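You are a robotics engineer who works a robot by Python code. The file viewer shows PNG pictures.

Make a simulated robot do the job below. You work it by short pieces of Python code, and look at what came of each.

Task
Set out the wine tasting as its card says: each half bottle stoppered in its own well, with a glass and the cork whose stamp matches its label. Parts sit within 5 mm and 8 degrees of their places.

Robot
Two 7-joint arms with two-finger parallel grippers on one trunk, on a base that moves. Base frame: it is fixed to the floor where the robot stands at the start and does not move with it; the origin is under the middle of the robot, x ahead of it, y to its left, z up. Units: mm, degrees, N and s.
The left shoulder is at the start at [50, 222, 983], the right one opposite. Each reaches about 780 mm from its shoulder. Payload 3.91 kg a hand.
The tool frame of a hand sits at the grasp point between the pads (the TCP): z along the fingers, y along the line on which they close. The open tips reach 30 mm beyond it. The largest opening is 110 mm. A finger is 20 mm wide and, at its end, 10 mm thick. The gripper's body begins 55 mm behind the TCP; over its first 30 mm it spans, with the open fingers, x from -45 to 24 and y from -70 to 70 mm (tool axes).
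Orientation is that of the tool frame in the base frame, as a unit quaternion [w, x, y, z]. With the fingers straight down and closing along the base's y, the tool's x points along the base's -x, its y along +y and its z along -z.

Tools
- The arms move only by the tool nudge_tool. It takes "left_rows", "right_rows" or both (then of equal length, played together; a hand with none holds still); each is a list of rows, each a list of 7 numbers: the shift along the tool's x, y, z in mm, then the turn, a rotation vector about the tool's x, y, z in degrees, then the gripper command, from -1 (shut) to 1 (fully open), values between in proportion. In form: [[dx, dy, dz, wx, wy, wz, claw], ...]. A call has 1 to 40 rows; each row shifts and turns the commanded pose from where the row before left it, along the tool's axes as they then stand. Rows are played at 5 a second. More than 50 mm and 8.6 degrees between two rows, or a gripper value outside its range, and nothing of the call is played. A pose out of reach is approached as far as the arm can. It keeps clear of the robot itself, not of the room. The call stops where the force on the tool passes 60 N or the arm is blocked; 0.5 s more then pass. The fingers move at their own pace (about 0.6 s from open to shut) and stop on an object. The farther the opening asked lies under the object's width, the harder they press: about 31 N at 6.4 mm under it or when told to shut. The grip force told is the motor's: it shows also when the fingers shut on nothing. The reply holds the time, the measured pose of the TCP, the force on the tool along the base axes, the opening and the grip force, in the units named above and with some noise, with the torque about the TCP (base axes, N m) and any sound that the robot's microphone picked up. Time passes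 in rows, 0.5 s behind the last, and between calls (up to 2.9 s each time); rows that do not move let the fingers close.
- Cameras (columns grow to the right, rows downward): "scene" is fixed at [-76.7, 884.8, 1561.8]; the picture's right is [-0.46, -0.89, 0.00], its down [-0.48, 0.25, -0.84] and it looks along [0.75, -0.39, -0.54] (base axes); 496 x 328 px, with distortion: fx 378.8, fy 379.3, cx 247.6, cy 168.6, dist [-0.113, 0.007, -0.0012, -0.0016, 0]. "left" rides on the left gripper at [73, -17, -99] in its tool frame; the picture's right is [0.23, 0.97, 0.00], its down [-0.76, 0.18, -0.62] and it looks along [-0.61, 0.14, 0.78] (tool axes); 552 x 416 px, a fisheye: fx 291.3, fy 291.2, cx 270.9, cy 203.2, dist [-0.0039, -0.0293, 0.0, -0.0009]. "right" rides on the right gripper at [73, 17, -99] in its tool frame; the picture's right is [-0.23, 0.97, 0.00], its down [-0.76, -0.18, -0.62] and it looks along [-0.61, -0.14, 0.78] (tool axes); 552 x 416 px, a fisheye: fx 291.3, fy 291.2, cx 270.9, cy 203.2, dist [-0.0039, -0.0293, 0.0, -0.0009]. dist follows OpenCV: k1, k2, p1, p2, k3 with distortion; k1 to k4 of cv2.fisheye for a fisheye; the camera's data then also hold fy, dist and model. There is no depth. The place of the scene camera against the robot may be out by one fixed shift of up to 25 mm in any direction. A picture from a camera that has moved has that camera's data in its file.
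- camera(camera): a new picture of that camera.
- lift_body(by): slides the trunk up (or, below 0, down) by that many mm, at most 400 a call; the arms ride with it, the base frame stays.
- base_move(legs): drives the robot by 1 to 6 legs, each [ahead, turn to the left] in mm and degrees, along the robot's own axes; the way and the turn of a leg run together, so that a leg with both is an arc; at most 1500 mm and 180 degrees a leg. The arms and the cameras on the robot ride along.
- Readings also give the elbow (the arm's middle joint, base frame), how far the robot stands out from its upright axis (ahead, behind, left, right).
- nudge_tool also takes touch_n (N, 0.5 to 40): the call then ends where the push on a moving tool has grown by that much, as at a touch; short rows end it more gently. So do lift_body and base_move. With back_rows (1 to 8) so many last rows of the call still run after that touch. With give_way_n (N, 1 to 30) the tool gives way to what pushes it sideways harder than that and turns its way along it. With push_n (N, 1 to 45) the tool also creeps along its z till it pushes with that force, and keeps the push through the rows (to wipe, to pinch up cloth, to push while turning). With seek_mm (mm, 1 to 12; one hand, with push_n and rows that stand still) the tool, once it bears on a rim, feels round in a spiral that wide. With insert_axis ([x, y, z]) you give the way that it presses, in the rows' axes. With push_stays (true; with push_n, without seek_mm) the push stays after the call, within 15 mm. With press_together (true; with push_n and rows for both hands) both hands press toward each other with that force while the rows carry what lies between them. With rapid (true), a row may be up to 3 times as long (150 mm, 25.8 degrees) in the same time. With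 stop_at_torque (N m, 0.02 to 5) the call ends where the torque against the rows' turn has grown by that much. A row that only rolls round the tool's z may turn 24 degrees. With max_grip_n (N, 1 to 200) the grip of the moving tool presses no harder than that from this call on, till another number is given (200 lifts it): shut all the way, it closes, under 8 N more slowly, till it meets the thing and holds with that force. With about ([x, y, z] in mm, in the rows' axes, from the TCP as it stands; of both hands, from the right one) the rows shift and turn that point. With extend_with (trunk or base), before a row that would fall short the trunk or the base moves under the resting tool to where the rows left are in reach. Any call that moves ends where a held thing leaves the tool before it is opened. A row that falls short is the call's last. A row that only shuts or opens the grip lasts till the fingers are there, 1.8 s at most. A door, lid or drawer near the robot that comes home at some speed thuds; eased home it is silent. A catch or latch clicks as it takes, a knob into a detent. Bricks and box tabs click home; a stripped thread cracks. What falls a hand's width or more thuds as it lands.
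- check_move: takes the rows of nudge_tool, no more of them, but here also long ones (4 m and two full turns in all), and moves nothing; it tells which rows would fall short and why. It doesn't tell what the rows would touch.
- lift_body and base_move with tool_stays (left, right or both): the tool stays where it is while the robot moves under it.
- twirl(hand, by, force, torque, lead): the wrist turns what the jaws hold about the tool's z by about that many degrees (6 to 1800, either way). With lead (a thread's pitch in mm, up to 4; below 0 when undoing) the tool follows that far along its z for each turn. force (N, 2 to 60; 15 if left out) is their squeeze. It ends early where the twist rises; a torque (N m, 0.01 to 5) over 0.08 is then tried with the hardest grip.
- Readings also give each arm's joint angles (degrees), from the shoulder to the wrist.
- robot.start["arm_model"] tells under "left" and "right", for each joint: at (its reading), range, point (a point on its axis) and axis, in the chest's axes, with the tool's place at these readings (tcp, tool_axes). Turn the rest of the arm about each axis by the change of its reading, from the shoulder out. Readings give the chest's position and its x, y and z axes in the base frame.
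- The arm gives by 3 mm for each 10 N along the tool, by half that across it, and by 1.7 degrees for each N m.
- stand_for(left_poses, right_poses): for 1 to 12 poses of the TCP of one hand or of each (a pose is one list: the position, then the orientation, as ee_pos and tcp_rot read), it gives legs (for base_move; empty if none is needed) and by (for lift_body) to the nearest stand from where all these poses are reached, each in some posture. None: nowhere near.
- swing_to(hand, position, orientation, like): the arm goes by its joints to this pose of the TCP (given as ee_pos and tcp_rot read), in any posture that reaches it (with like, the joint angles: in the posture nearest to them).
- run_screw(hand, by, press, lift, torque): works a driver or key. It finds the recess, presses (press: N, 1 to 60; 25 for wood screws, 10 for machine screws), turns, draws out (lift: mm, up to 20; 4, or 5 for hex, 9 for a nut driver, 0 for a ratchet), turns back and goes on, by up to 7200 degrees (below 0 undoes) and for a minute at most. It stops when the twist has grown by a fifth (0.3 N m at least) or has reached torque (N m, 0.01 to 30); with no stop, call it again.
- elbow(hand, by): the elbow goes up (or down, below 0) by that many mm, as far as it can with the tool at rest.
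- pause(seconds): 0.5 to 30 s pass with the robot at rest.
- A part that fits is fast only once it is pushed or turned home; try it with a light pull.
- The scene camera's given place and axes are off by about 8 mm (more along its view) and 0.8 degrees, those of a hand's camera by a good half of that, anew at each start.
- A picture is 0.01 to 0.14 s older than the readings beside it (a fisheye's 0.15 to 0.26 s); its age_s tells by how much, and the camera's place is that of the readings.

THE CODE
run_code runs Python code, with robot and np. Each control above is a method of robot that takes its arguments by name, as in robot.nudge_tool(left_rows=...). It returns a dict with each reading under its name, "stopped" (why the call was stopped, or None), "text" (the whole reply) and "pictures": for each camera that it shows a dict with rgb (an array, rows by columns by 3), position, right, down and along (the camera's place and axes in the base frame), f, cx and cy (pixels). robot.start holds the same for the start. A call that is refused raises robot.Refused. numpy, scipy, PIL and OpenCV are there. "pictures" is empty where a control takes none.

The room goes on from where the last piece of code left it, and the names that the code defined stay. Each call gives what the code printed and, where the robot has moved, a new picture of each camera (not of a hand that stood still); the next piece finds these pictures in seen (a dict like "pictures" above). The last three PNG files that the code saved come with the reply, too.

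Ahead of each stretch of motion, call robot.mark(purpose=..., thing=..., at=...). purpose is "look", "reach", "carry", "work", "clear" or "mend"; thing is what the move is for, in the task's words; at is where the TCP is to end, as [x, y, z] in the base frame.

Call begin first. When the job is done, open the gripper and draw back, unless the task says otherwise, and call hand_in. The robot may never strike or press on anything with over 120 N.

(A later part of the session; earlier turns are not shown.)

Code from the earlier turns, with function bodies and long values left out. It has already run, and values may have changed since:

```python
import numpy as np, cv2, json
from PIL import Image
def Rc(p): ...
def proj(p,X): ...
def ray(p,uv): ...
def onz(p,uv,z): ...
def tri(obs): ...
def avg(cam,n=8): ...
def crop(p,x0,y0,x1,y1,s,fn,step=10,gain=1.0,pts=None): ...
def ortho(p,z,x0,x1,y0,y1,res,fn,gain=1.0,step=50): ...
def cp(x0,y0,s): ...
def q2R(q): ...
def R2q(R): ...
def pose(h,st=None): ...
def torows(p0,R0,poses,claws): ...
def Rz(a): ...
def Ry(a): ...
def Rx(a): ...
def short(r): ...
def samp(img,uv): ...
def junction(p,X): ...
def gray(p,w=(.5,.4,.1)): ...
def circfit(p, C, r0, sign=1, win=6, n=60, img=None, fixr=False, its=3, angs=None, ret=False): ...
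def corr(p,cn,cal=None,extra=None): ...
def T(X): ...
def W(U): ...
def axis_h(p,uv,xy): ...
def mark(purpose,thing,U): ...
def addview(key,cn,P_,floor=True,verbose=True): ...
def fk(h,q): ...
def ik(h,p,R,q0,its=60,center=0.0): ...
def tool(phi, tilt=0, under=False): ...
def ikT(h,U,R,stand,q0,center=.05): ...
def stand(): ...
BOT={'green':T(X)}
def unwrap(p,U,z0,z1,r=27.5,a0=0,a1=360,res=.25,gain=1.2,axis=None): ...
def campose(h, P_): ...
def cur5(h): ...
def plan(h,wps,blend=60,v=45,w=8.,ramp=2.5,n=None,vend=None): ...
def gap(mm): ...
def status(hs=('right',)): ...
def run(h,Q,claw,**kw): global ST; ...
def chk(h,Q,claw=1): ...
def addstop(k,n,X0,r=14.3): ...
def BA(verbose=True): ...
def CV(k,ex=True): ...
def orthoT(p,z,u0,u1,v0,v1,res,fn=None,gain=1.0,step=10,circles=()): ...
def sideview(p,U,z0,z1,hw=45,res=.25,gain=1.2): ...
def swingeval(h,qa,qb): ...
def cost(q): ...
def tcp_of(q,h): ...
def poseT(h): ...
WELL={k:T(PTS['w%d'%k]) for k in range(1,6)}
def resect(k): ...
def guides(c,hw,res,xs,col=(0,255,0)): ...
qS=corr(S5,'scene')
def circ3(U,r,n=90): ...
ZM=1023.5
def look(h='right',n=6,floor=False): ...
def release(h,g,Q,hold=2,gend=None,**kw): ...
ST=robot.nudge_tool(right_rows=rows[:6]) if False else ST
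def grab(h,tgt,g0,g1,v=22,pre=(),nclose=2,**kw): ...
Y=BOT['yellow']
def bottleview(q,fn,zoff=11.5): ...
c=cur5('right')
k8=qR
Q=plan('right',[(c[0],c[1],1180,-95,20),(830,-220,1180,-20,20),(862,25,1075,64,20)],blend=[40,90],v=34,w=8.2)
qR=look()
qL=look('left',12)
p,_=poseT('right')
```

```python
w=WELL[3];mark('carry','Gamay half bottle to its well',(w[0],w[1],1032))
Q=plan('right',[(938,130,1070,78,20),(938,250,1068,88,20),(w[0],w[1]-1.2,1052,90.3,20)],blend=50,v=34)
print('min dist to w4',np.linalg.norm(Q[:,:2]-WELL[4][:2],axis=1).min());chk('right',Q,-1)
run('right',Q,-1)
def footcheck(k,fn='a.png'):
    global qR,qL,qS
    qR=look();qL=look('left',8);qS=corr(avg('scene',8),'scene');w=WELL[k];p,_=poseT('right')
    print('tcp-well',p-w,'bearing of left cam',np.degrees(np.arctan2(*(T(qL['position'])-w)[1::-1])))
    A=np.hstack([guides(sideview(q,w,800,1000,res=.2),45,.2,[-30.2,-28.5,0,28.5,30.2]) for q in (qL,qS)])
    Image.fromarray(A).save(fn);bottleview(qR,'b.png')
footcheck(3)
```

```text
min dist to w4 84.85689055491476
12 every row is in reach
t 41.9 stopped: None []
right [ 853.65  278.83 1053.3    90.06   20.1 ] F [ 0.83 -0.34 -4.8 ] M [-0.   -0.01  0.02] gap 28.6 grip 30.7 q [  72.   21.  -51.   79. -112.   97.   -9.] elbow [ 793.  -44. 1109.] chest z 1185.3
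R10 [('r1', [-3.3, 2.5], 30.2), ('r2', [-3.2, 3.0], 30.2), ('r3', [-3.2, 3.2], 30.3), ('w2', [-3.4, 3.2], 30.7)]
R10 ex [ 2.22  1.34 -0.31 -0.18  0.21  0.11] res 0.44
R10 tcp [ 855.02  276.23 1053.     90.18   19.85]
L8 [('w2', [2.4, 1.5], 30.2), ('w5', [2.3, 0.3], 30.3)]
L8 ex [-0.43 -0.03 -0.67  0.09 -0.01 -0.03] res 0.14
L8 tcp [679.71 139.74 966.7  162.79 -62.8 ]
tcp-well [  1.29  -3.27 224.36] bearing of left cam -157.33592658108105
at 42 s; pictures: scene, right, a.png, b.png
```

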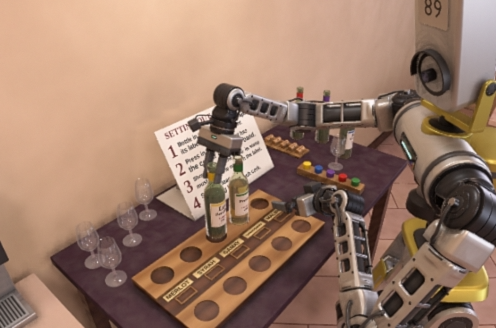

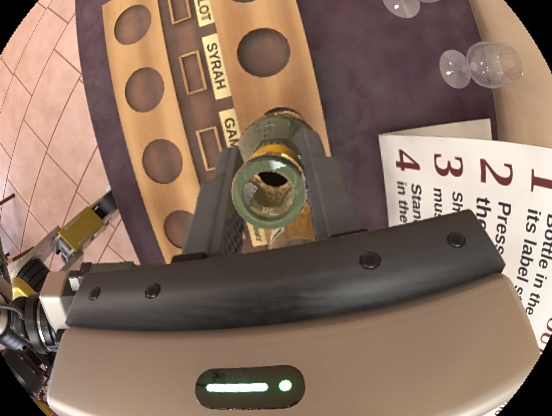

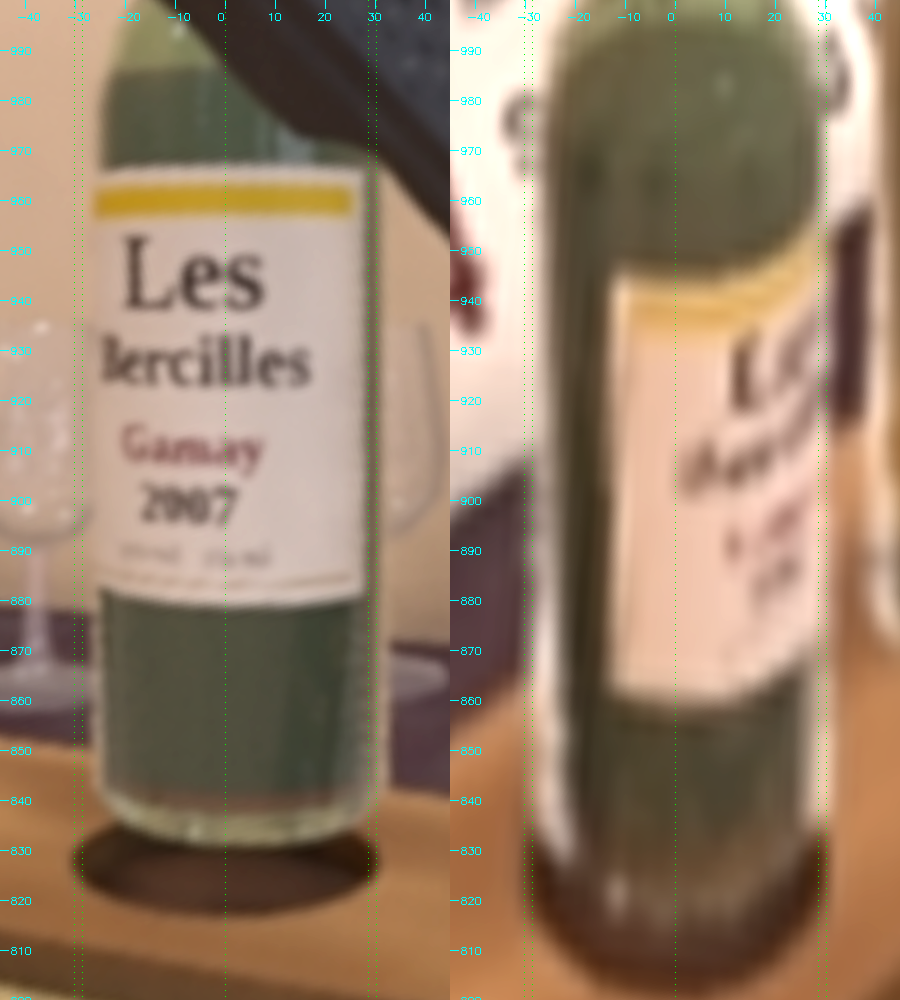

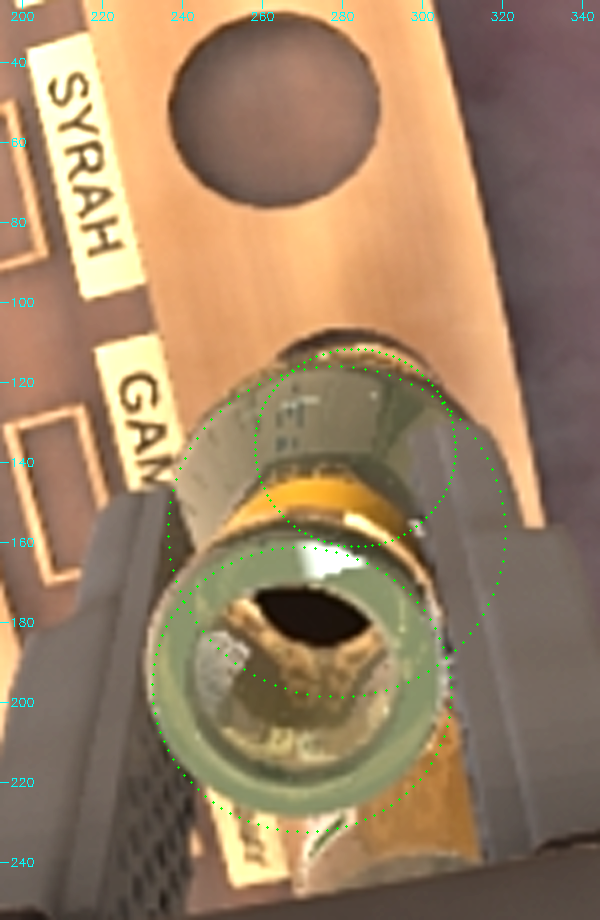

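```python
def labelhead(q,U,zoff,show=True):
    # U: bottle axis (u,v); zoff: lift of the bottle over the table
    c=unwrap(q,U,838+zoff,926+zoff,r=28.5,a0=90,a1=270,res=.15,gain=1.15)
    u=int(np.radians(90)*28.5/.15);c[::4,u]=(0,255,0);return c
w=WELL[3];w4=WELL[4]
A=np.hstack([labelhead(qL,w[:2]+[1.3,-2.0],40),labelhead(qL,w4[:2]+[0,.7],19.5)])
B=np.hstack([labelhead(qS,w[:2]+[1.3,-2.0],40),labelhead(qS,w4[:2]+[0,.7],19.5)])
Image.fromarray(np.vstack([A,B])).save('a.png')
Image.fromarray(guides(sideview(qL,w4,800,1000,res=.2),45,.2,[-30.2,-28.5,0,28.5,30.2])).save('b.png')
print(T(qL['position']),T(qS['position']))
```

```text
[564.93 158.9  945.16] [ 256.02  849.67 1566.86]
at 42 s; pictures: a.png, b.png
```

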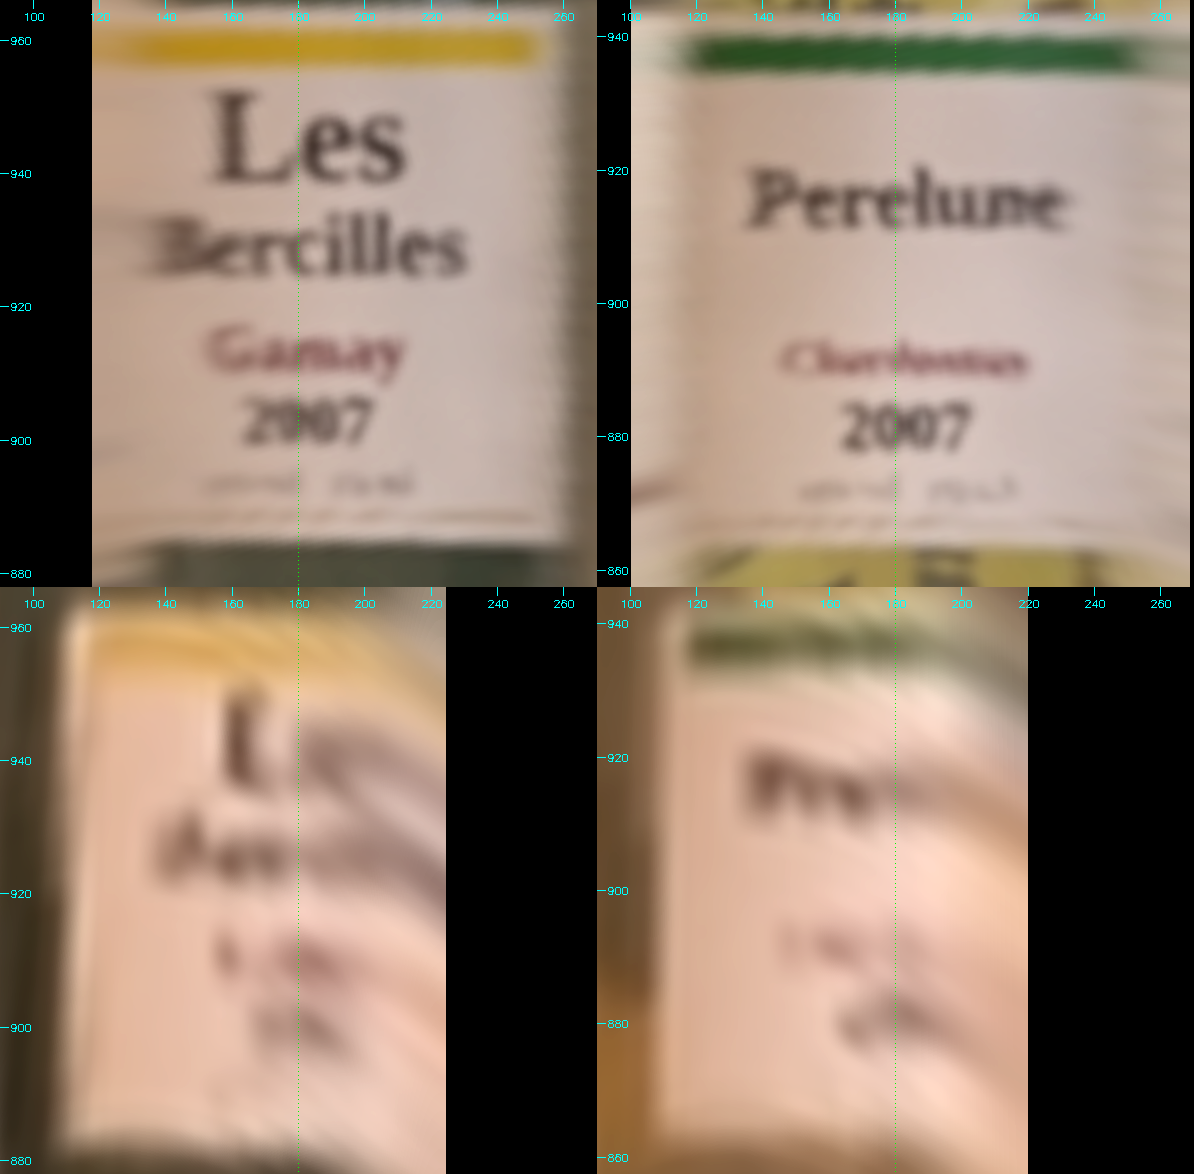

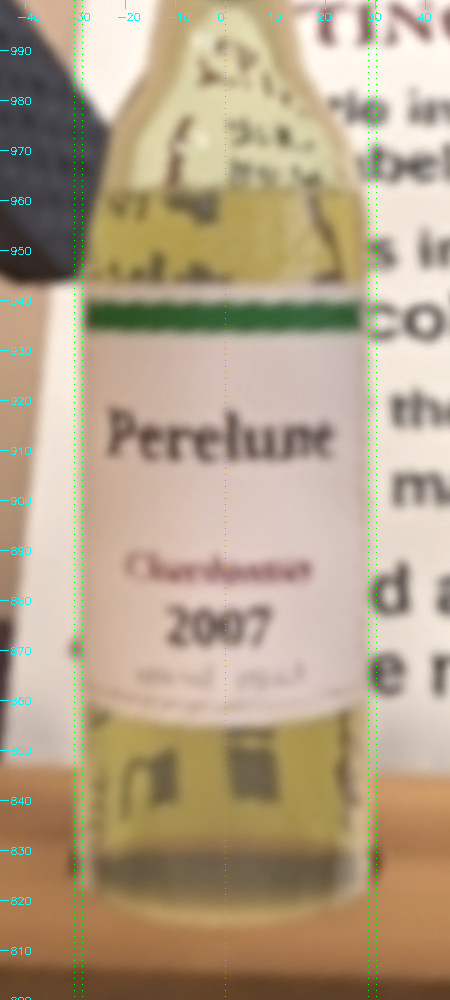

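```python
def setdown(du,dv,dphi,dz,touch=5,thing='half bottle',h='right',first=6,v=5):
    c=cur5(h);mark('carry',thing,(c[0]+du,c[1]+dv,c[2]-dz+4))
    Q=plan(h,[(c[0]+du,c[1]+dv,c[2]-first,c[3]+dphi,c[4]),(c[0]+du,c[1]+dv,c[2]-dz,c[3]+dphi,c[4])],v=v,w=2.5,ramp=.5,blend=1)
    z0=ST[h+'_ee_pos'][2];run(h,Q,-1,touch_n=touch);print('went down',z0-ST[h+'_ee_pos'][2])
setdown(-1.3,2.3,-3,25,thing='Gamay half bottle into its well')
qL=look('left',8)
Image.fromarray(np.hstack([guides(sideview(qL,WELL[3],800,1000,res=.25),45,.25,[-30.2,-28.5,0,28.5,30.2])])).save('a.png')
```

```text
t 43.9 stopped: stopped in row 6 (right hand): the force on the tool changed by as much as was asked; the commanded pose now lies on the row's line, as far along as the tool got []
right [ 853.57  279.95 1031.5    87.54   20.  ] F [-0.93 -0.16 -3.5 ] M [ 0.    0.01 -0.01] gap 28.6 grip 30.9 q [  70.   21.  -52.   80. -114.   95.   -6.] elbow [ 791.  -45. 1097.] chest z 1185.3
went down 21.799999999999955
L9 [('w2', [2.9, 1.8], 30.3), ('w5', [3.0, -0.1], 30.3)]
L9 ex [-0.28 -0.14 -0.58  0.12  0.01 -0.03] res 0.11
L9 tcp [679.83 139.77 966.49 162.8  -62.76]
at 44 s; pictures: scene, right, a.png
```

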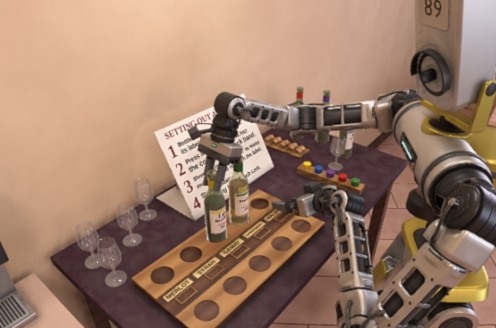

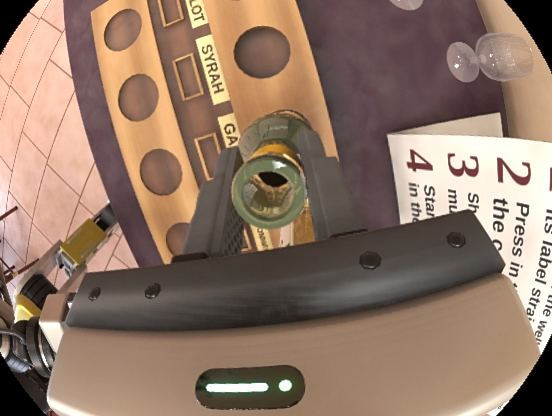

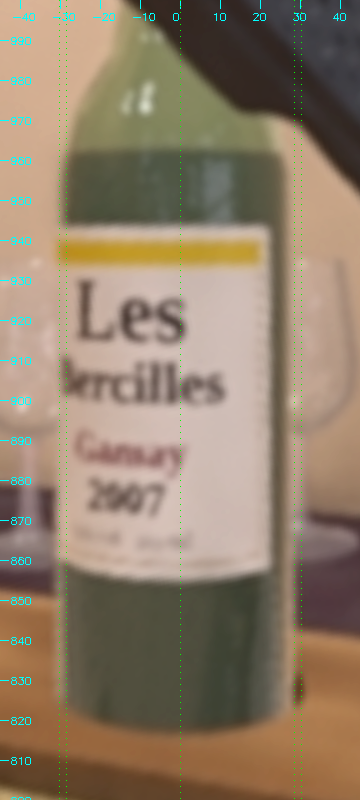

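```python
def settle(Q,n=1): return np.vstack([Q]+[Q[-1:]]*n)
def mouthview(q,B,z=None,fn=None):
    return orthoT(q,z or B[2],B[0]-22,B[0]+22,B[1]-22,B[1]+22,.08,fn,gain=1.3,step=5,circles=[(B[0],B[1],14.5),(B[0],B[1],9.5)])
c=cur5('right');B=BOT['blue']
Q=plan('right',[(c[0],c[1]-8,1115,c[3],20),(B[0]+5,B[1]+60,1115,52,25),(B[0],B[1],1075,48,25)],blend=[35,70],ramp=2)
chk('right',Q)
mark('reach','half bottle with the blue neck band',(B[0],B[1],1012))
release('right',60,settle(Q))
qR=look()
Image.fromarray(np.hstack([mouthview(qR,B),unwrap(qR,BOT['purple'],830,940,r=28.6,a0=20,a1=200,res=.2)])).save('a.png')
```

```text
20 every row is in reach
t 49.0 stopped: None []
right [ 812.78 -422.73 1073.6    48.18   25.2 ] F [ 0.49  0.66 -0.2 ] M [-0.02  0.03  0.  ] gap 59.6 grip 0.0 q [ 75. 136. -79.  90. -57.  78. -61.] elbow [ 482. -409. 1238.] chest z 1184.2
R11 [('r5', [1.7, -1.0], 30.1)]
R11 ex [-0.11  0.14 -0.03 -0.04 -0.05 -0.1 ] res 0.04
R11 tcp [ 812.76 -423.53 1073.32   48.26   25.11]
at 49 s; pictures: scene, right, a.png
```

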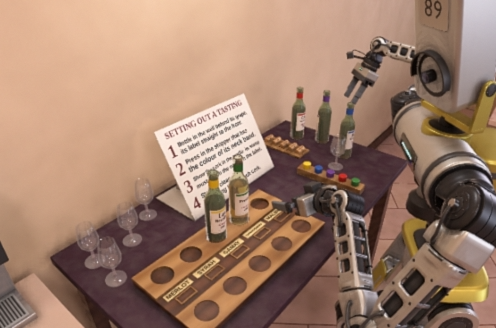

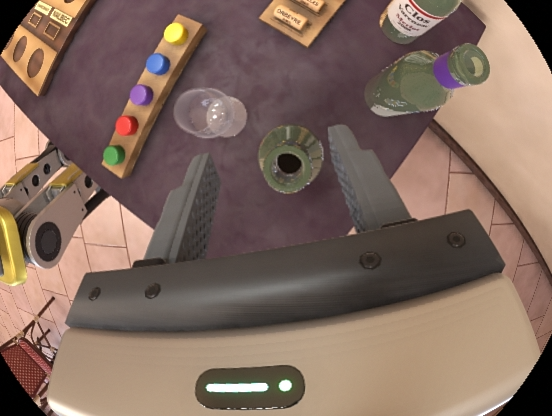

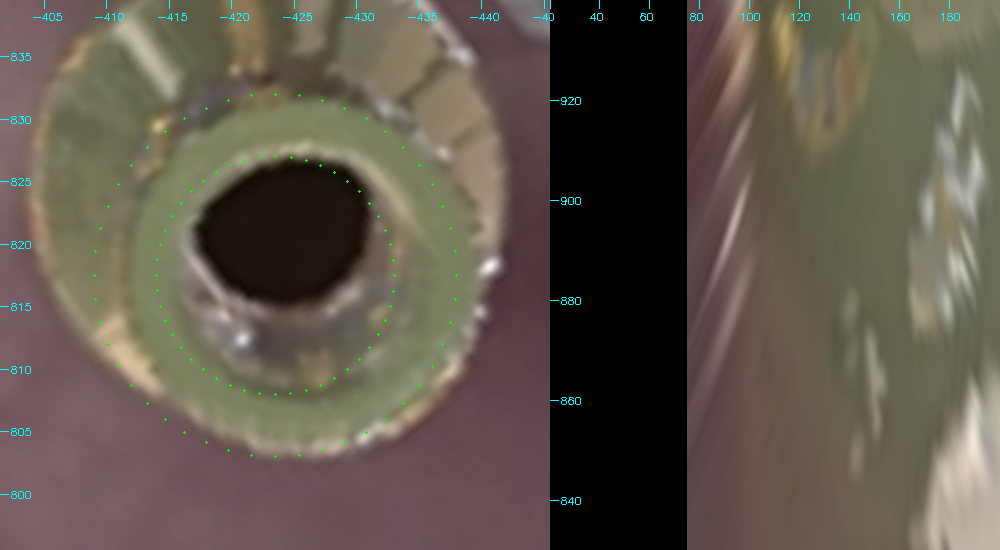

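```python
k11=qR
BOT['blue']=B=np.array([817.8,-425.5,ZM]);mark('reach','half bottle with the blue neck band',(B[0],B[1],1012))
grab('right',(B[0],B[1],1012,48,25),58,42)
qR=look();bottleview(qR,'b.png')
Image.fromarray(np.hstack([mouthview(k11,BOT['purple']),unwrap(k11,BOT['red'],830,940,r=28.6,a0=100,a1=270,res=.2,gain=1.1)])).save('a.png')
Image.fromarray(np.hstack([unwrap(CV('S1'),B,830,940,r=28.6,a0=90,a1=220,res=.2),unwrap(k8,B,830,940,r=28.6,a0=110,a1=270,res=.2,gain=1.1),orthoT(k11,822,920,1020,-365,-265,100/550,gain=1.2)])).save('c.png')
```

```text
t 51.1 stopped: None []
right [ 820.2  -425.45 1012.9    47.69   24.71] F [-0.28  0.11 -0.3 ] M [-0.04  0.02 -0.02] gap 28.4 grip 31.1 q [ 80. 134. -90.  89. -60.  71. -63.] elbow [ 490. -415. 1219.] chest z 1184.2
R12 [('r5', [1.6, 0.3], 30.1)]
R12 ex [-0.07  0.17  0.04 -0.06 -0.   -0.1 ] res 0.06
R12 tcp [ 819.56 -425.48 1013.     47.86   24.79]
at 51 s; pictures: scene, right, b.png, a.png, c.png
```

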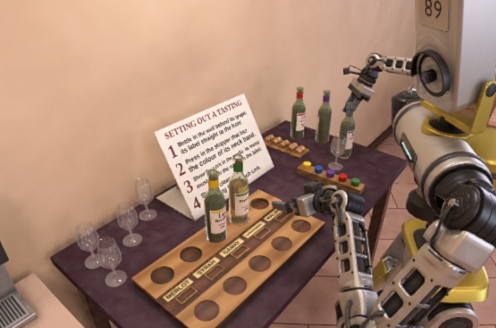

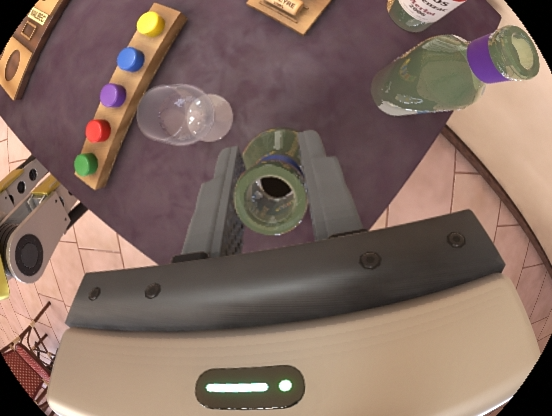

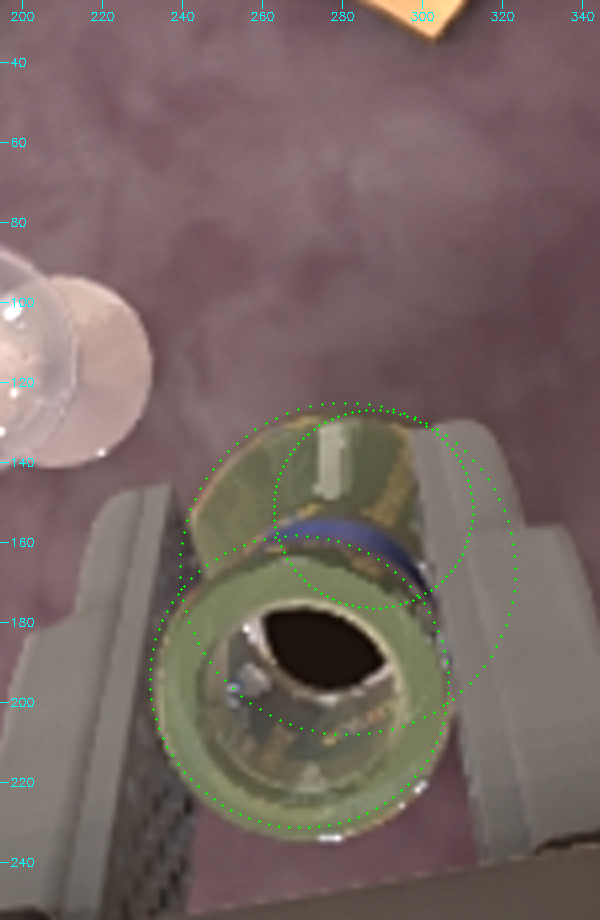

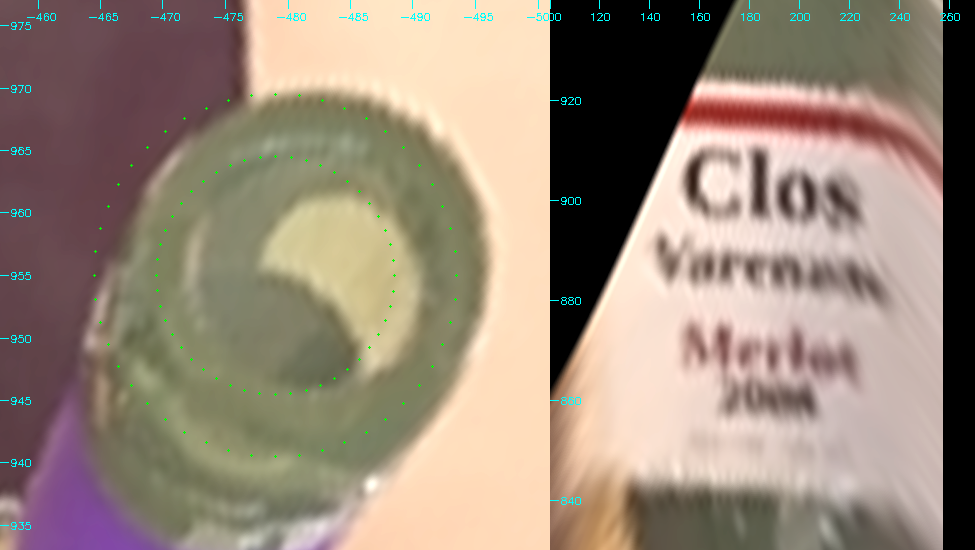

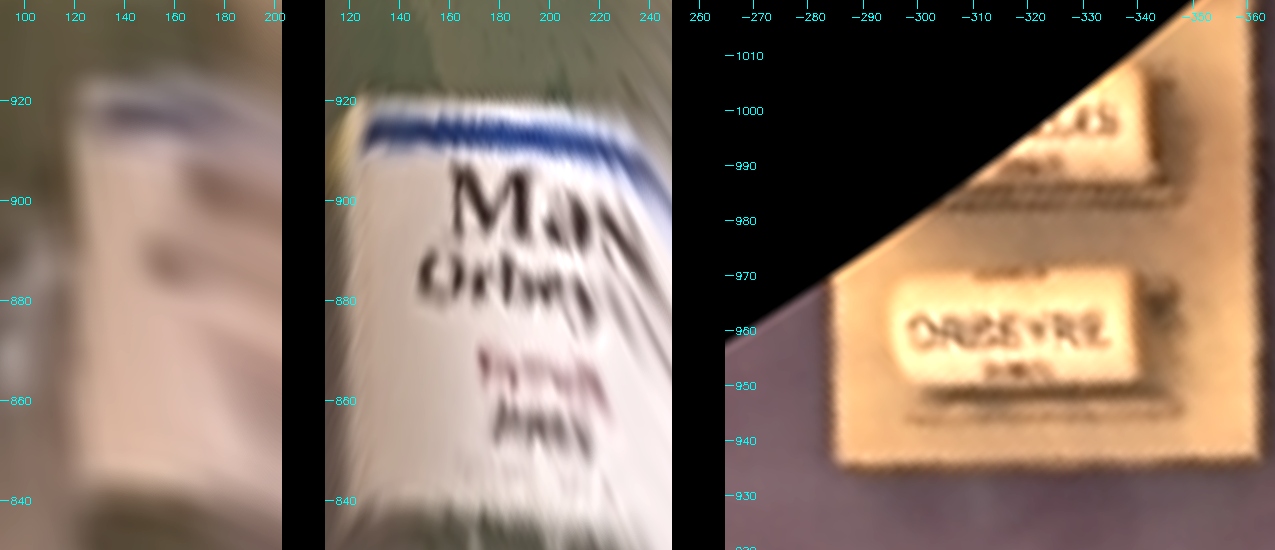

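```python
c=cur5('right');w=WELL[2];mark('carry','Syrah half bottle to its well',(w[0],w[1],1033))
Q=plan('right',[(c[0],c[1],1078,48,25),(918,-350,1078,45,25),(938,100,1072,36,25),(938,352,1070,32,25),(w[0]+1.3,w[1]+.8,1054,31,25)],blend=[25,70,60,50],v=38)
print('clear',[np.linalg.norm(Q[:,:2]-np.array(o_),axis=1).min().round() for o_ in (WELL[4][:2],WELL[3][:2],(797,-323),BOT['purple'][:2])]);chk('right',Q,-1)
run('right',settle(Q),-1)
footcheck(2)
```

```text
clear [np.float64(84.0), np.float64(85.0), np.float64(95.0), np.float64(127.0)]
28 every row is in reach
t 57.1 stopped: None []
right [ 858.89  379.36 1051.2    30.94   25.47] F [-0.77 -0.55 -6.9 ] M [-0.01  0.01 -0.02] gap 28.4 grip 31.3 q [  83.    1.  -67.   57. -129.   90.   53.] elbow [ 752.   58. 1153.] chest z 1181.2
R13 [('w1', [0.2, 2.4], 30.7)]
R13 ex [ 0.51  0.22  0.15 -0.09  0.23  0.02] res 0.1
R13 tcp [ 858.28  378.52 1051.15   30.93   25.24]
L10 [('w5', [2.7, 0.1], 30.3)]
L10 ex [-0.18 -0.29 -0.18  0.12 -0.05 -0.03] res 0.06
L10 tcp [680.36 139.69 966.45 162.74 -62.78]
tcp-well [  4.63  -0.59 222.5 ] bearing of left cam -142.61217697136175
at 57 s; pictures: scene, right, a.png, b.png
```

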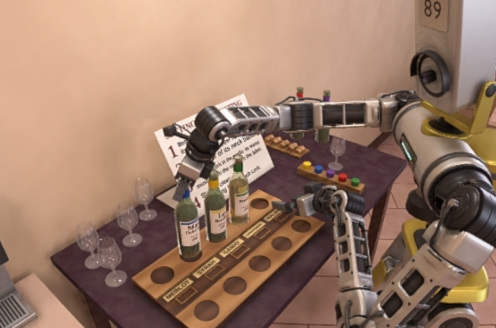

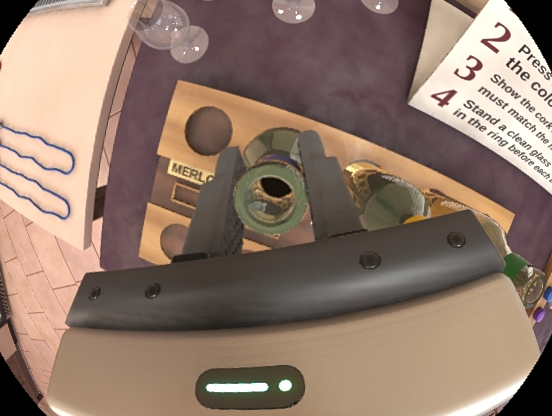

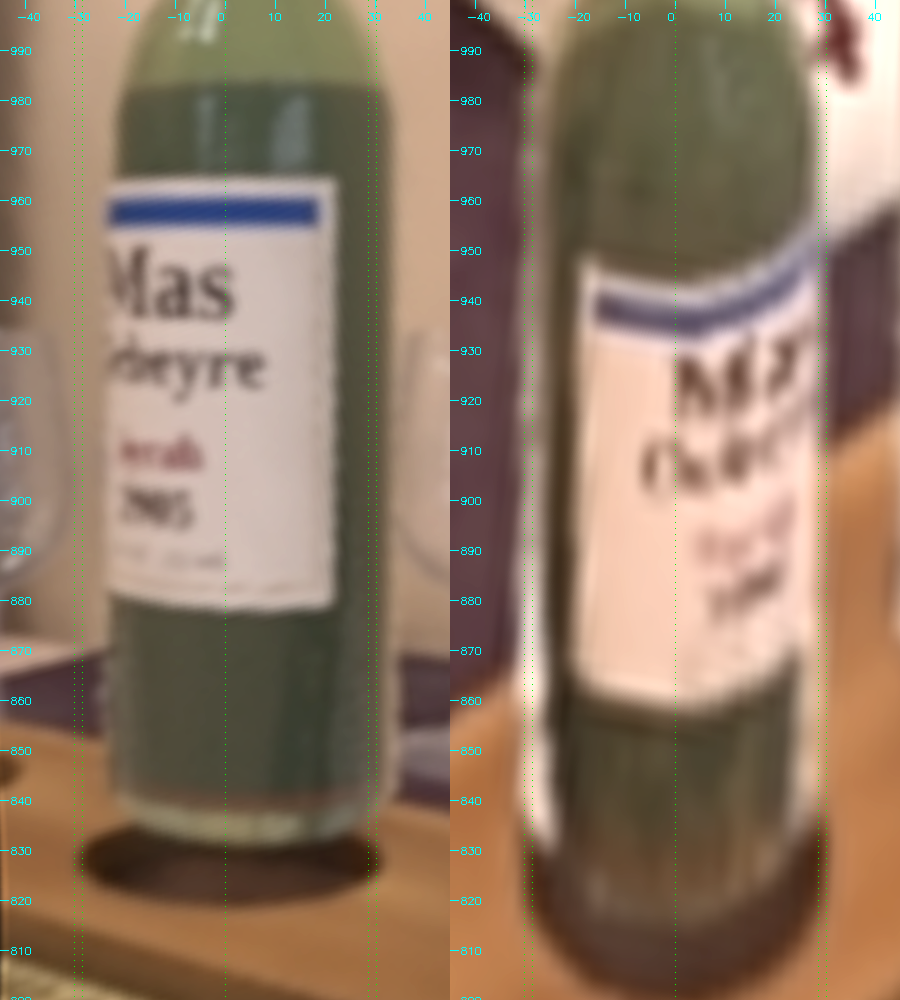

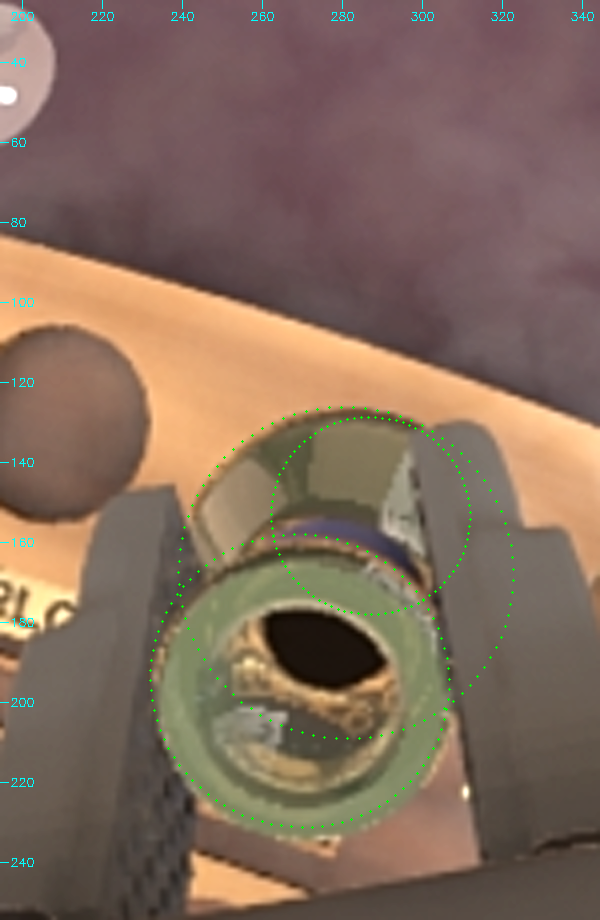

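```python
setdown(-4.6,1.4,4.5,23,thing='Syrah half bottle into its well',first=5)
qL=look('left',8);qS=corr(avg('scene',8),'scene')
Image.fromarray(np.hstack([guides(sideview(q,WELL[2],800,1000,res=.25),45,.25,[-30.2,-28.5,0,28.5,30.2]) for q in (qL,qS)])).save('a.png')
```

```text
t 59.1 stopped: stopped in row 6 (right hand): the force on the tool changed by as much as was asked; the commanded pose now lies on the row's line, as far along as the tool got []
right [ 854.44  380.65 1033.2    35.06   25.34] F [ 0.65  0.27 -4.6 ] M [ 0.02 -0.04 -0.03] gap 28.4 grip 31.2 q [  81.    2.  -68.   60. -129.   87.   50.] elbow [ 756.   56. 1143.] chest z 1181.2
went down 18.0
L11 [('w5', [2.6, -0.0], 30.3)]
L11 ex [-0.15 -0.28 -0.17  0.11 -0.04 -0.03] res 0.06
L11 tcp [680.16 139.75 966.32 162.76 -62.77]
at 59 s; pictures: scene, right, a.png
```

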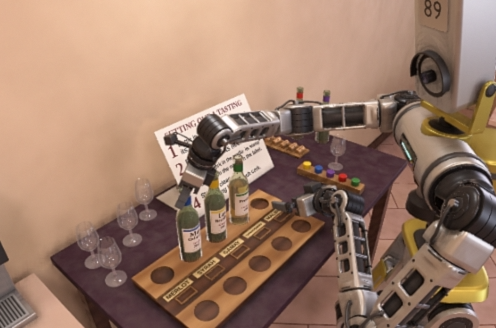

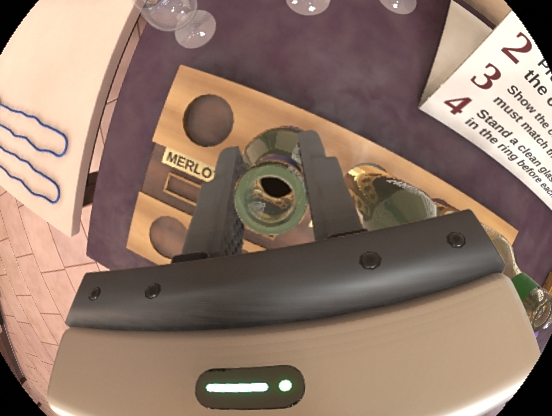

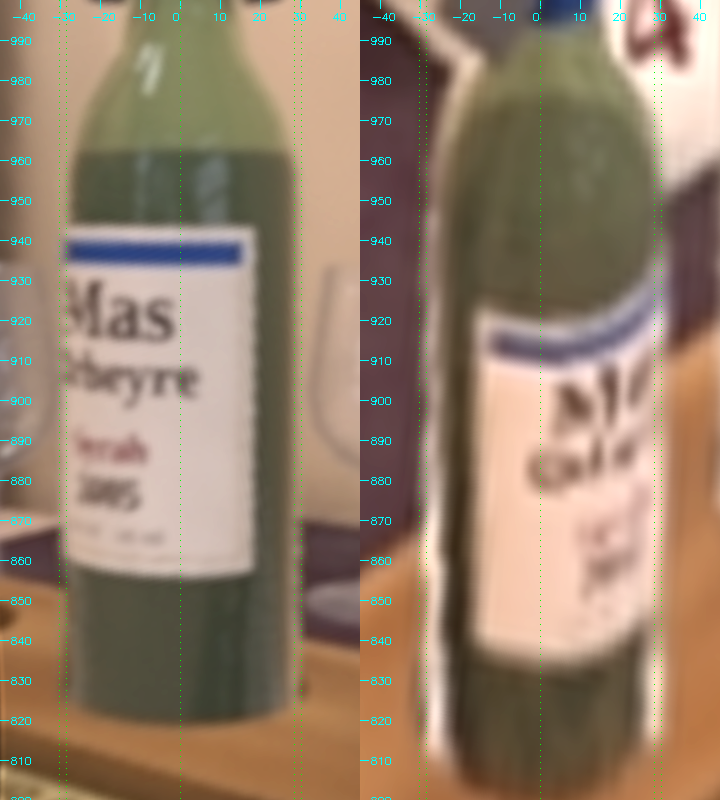

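```python
BOT['purple']=B=np.array([955.3,-481.3,ZM]);c=cur5('right')
Q=plan('right',[(c[0]-5,c[1]-5,1118,c[3],25),(B[0]-25,B[1]+70,1115,-68,20),(B[0],B[1],1075,-80,20)],blend=[35,70],ramp=2)
chk('right',Q)
mark('reach','half bottle with the purple neck band',(B[0],B[1],1012))
release('right',60,settle(Q))
qR=look()
Image.fromarray(np.hstack([mouthview(qR,B),unwrap(CV('R3'),B,830,940,r=28.6,a0=10,a1=120,res=.2),mouthview(qR,BOT['red'])])).save('a.png')
```

```text
23 every row is in reach
t 64.8 stopped: None []
right [ 955.84 -480.54 1075.4   -79.78   20.32] F [-0.4   1.14  0.1 ] M [-0.06 -0.01  0.03] gap 59.6 grip 0.1 q [  93.   97.  -76.   60. -119.   99.   71.] elbow [ 666. -374. 1184.] chest z 1180.7
R14 []
R14 tcp [ 956.4  -480.9  1074.77  -79.75   20.22]
at 65 s; pictures: scene, right, a.png
```

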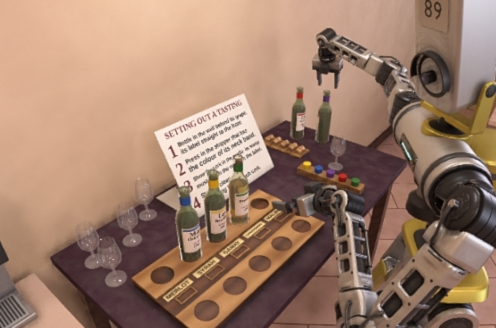

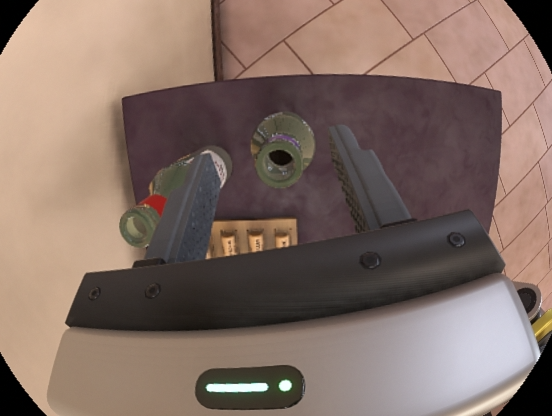

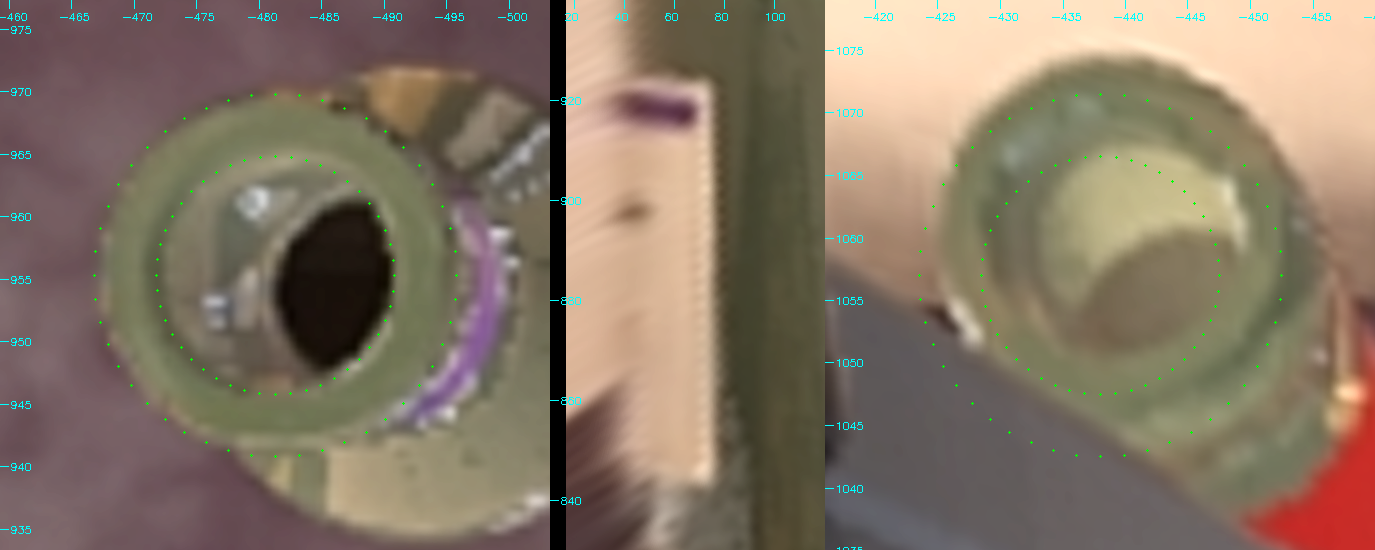

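```python
BOT['purple']=B=np.array([955.6,-481.5,ZM]);BOT['red']=np.array([1059.5,-439.5,ZM])
mark('reach','half bottle with the purple neck band',(B[0],B[1],1012))
grab('right',(B[0],B[1],1012,-80,20),58,42)
assert 26<ST['right_finger_gap']<31 and not ST['stopped']
c=cur5('right');w=WELL[5];mark('carry','half bottle with the purple neck band to its well',(w[0],w[1],1033))
Q=plan('right',[(c[0],c[1],1082,-68,20),(905,-300,1082,-8,20),(w[0]+3,w[1]-25,1076,92,20),(w[0],w[1],1054,99,20)],blend=[30,70,30],v=38,w=8.3)
print('clear',[np.linalg.norm(Q[:,:2]-np.array(o_),axis=1).min().round() for o_ in (WELL[4][:2],(797,-323),BOT['red'][:2])]);chk('right',Q,-1)
run('right',settle(Q),-1)
footcheck(5)
```

```text
t 66.9 stopped: None []
right [ 955.53 -479.98 1012.6   -79.91   20.02] F [-0.84 -0.2  -0.1 ] M [0.   0.03 0.  ] gap 28.2 grip 30.6 q [  88.   99.  -86.   61. -110.   87.   76.] elbow [ 659. -379. 1185.] chest z 1180.7
clear [np.float64(99.0), np.float64(113.0), np.float64(111.0)]
25 every row is in reach
t 72.4 stopped: None []
right [ 853.3    80.86 1056.4    98.9    20.23] F [-0.04 -0.63 -5.9 ] M [-0.    0.02  0.  ] gap 27.7 grip 31.4 q [ 94.  66. -85. 108. -78.  79. -23.] elbow [ 778. -256. 1193.] chest z 1181.2
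R15 [('r4', [2.2, 2.1], 30.1), ('r5', [2.1, 2.4], 30.1)]
R15 ex [-0.4   0.6  -0.03 -0.23 -0.14 -0.17] res 0.09
R15 tcp [ 854.71   80.79 1055.74   99.1    20.14]
L12 []
L12 tcp [680.49 139.74 967.04 162.81 -62.88]
tcp-well [  1.13   0.3  227.09] bearing of left cam 164.76887103708205
at 72 s; pictures: scene, right, a.png, b.png
```

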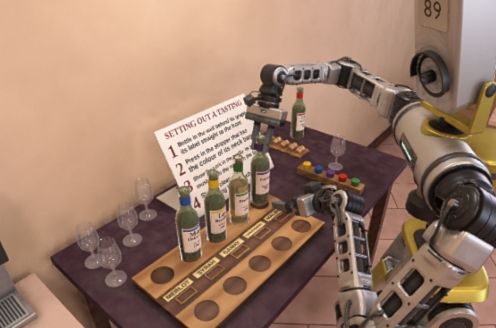

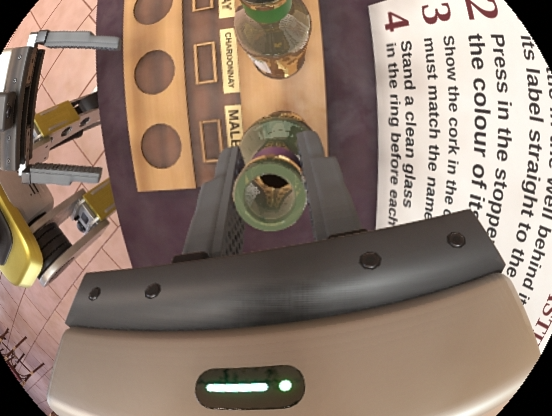

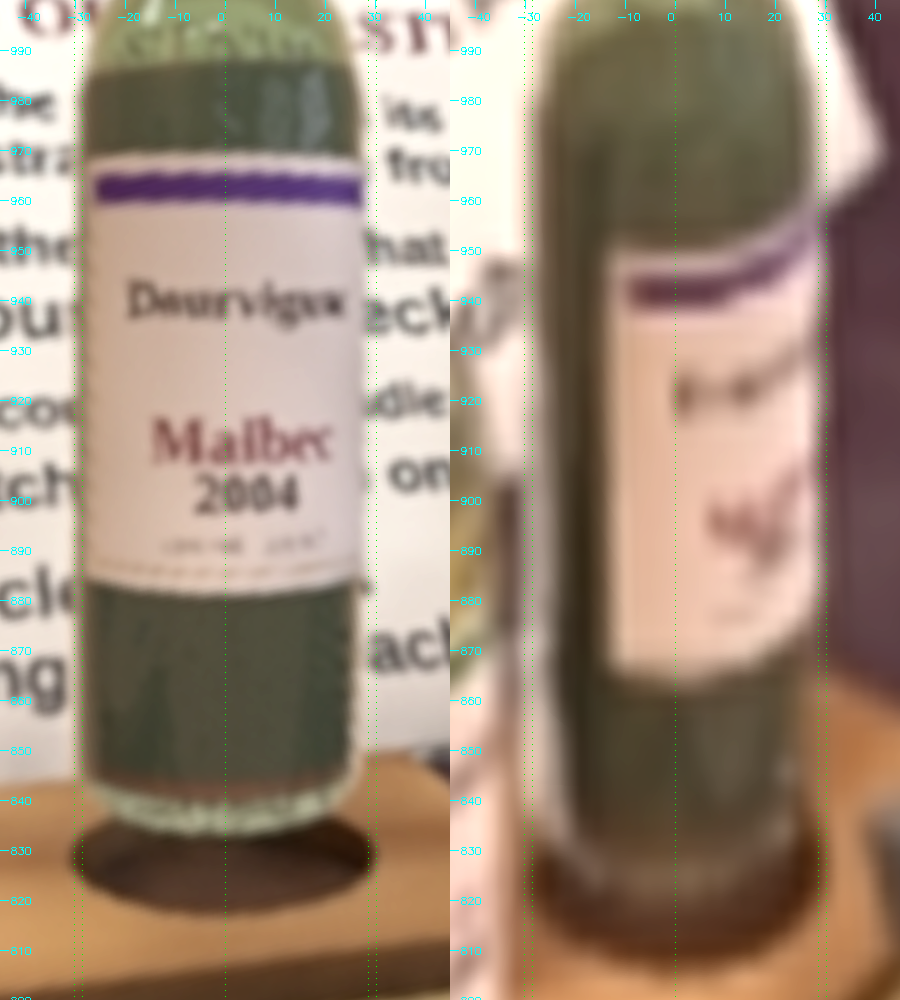

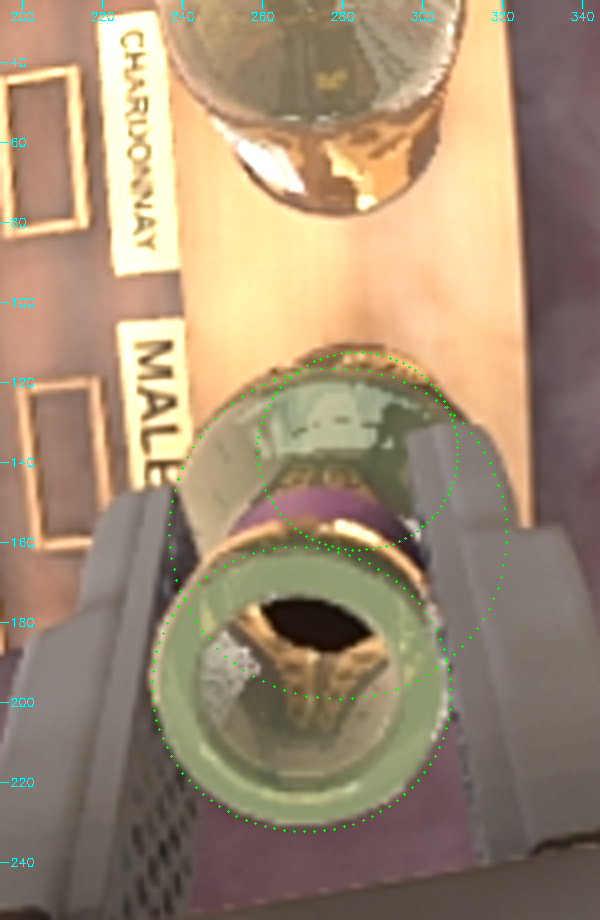

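```python
kP=qL
setdown(-1.1,0,5.5,28,thing='Malbec half bottle into its well',first=8)
qL=look('left',10);qS=corr(avg('scene',8),'scene')
Image.fromarray(np.hstack([guides(sideview(q,WELL[5],800,1000,res=.25),45,.25,[-30.2,-28.5,0,28.5,30.2]) for q in (qL,qS)])).save('a.png')
Image.fromarray(np.hstack([labelhead(qL,WELL[5],19.5),labelhead(kP,WELL[5][:2]+[1,0],44)])).save('b.png')
for hd in (55,65,72,80):
    st=stand();st=(st[0],st[1],hd,st[3]);print('heading',hd)
    for n,U,R in [('red',(1059.5,-439.5,1012),tool(-20,40)),('red hov',(1059.5,-439.5,1080),tool(-20,40)),('w1',(853.6,478.8,1033),tool(-28,40)),('w1 via',(938,450,1070),tool(-28,40)),('st green',(666,-223,838),tool(-20,0)),('st yel',(858,-207,838),tool(20,0)),('w1 st',(853.6,478.8,1075),tool(60,0)),('w5 st',(853.6,80,1075),tool(60,0))]:
        q,ep,er,pts=ikT('right',U,R,st,ST['right_joint angles']);print('  ',n,q.round(),round(ep,1),round(er,1),'elbow',pts[3].round(),'reach',np.linalg.norm(pts[5]-pts[1]).round())
```

```text
t 74.5 stopped: stopped in row 7 (right hand): the force on the tool changed by as much as was asked; the commanded pose now lies on the row's line, as far along as the tool got []
right [ 853.5    80.02 1034.    104.32   20.09] F [-0.63  0.04 -4.4 ] M [-0.02 -0.   -0.02] gap 27.7 grip 30.9 q [ 91.  66. -86. 107. -78.  77. -29.] elbow [ 777. -254. 1188.] chest z 1181.2
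went down 22.40000000000009
L13 []
L13 tcp [680.35 139.93 966.88 162.82 -62.86]
heading 55
   red [  97.  128.  -93.   63. -103.   51.   13.] 0.0 0.0 elbow [ 665. -328. 1159.] reach 521.0
   red hov [  92.  127.  -80.   62. -104.   61.   11.] 0.0 0.0 elbow [ 669. -327. 1178.] reach 522.0
   w1 [  90.  -11.  -90.   14. -129.   98.  103.] 20.7 2.5 elbow [ 663.  229. 1180.] reach 586.0
   w1 via [ 102.    6. -121.   35.  -98.   92.  107.] 35.9 4.3 elbow [ 737.  183. 1233.] reach 571.0
   st green [  62.  146. -138.  136. -130.   31.   77.] 0.0 0.0 elbow [ 579. -330. 1282.] reach 255.0
   st yel [  76.  127. -118.  109.  -95.   51.   17.] 0.0 0.0 elbow [ 668. -325. 1211.] reach 372.0
   w1 st [ 98.   2. -92.  16. -86.  95.   9.] 18.7 2.2 elbow [ 721.  196. 1224.] reach 585.0
   w5 st [101.  88. -84. 119. -81. 105.  27.] 0.0 0.0 elbow [ 818. -196. 1189.] reach 333.0
heading 65
   red [ 116.  136.  -75.   55. -124.   65.   -4.] 0.0 0.0 elbow [ 693. -270. 1096.] reach 538.0
   red hov [ 125.  126.  -53.   54. -145.   81.  -12.] 0.0 0.0 elbow [ 736. -245. 1097.] reach 540.0
   w1 [  90.    8.  -91.   31. -127.  106.  110.] 0.0 0.0 elbow [ 714.  249. 1180.] reach 575.0
   w1 via [  94.   13.  -91.   23. -128.  101.   98.] 0.0 0.0 elbow [ 737.  234. 1199.] reach 582.0
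   st green [  51.  145. -146.  132. -138.   14.   91.] 9.7 1.0 elbow [ 651. -264. 1318.] reach 276.0
   st yel [  80.  142. -122.  107.  -94.   51.    9.] 0.0 0.0 elbow [ 652. -297. 1209.] reach 380.0
   w1 st [ 99.  21. -94.  33. -85.  97.  17.] 0.0 0.0 elbow [ 769.  205. 1227.] reach 573.0
   w5 st [ 99. 106. -79. 124. -81. 107.  25.] 0.0 0.0 elbow [ 809. -191. 1176.] reach 310.0
heading 72
   red [  78.  140. -112.   45.  -53.   37.  -13.] 0.0 0.0 elbow [ 704. -250. 1218.] reach 556.0
   red hov [ 114.  131.  -42.   45. -143.   77.  -17.] 0.0 0.0 elbow [ 741. -223. 1118.] reach 557.0
   w1 [  89.   25.  -89.   50. -126.  112.  118.] 0.0 0.0 elbow [ 761.  248. 1178.] reach 548.0
   w1 via [  93.   32.  -90.   46. -128.  108.  106.] 0.0 0.0 elbow [ 789.  222. 1197.] reach 555.0
   st green [  45.  144. -146.  129. -125.    8.   85.] 37.3 3.7 elbow [ 695. -210. 1335.] reach 287.0
   st yel [  63.  141. -129.  104.  -74.   32.   -1.] 0.0 0.0 elbow [ 703. -239. 1269.] reach 392.0
   w1 st [100.  38. -93.  50. -86.  98.  25.] 0.0 0.0 elbow [ 807.  197. 1224.] reach 547.0
   w5 st [ 97. 118. -76. 127. -80. 108.  21.] 0.0 0.0 elbow [ 794. -186. 1171.] reach 299.0
heading 80
   red [ 111.  136.  -33.   27. -144.   65.  -29.] 0.0 0.0 elbow [ 751. -187. 1124.] reach 579.0
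   red hov [ 100.  136.  -30.   25. -139.   70.  -26.] 0.0 0.0 elbow [ 752. -192. 1164.] reach 580.0
   w1 [  91.   41.  -93.   64. -120.  114.  125.] 0.0 0.0 elbow [ 793.  251. 1186.] reach 518.0
   w1 via [  93.   48.  -88.   60. -128.  112.  111.] 0.0 0.0 elbow [ 818.  220. 1193.] reach 527.0
   st green [  39.  147. -138.  128.  -78.   16.   46.] 102.7 10.0 elbow [ 717. -145. 1359.] reach 291.0
   st yel [  63.  146. -138.   99.  -61.   29.  -15.] 0.0 0.0 elbow [ 710. -201. 1276.] reach 410.0
   w1 st [101.  53. -91.  63. -88.  99.  30.] 0.0 0.0 elbow [ 832.  195. 1217.] reach 520.0
   w5 st [ 95. 133. -73. 128. -80. 109.  16.] 0.0 0.0 elbow [ 769. -179. 1170.] reach 293.0
at 74 s; pictures: scene, right, a.png, b.png
```

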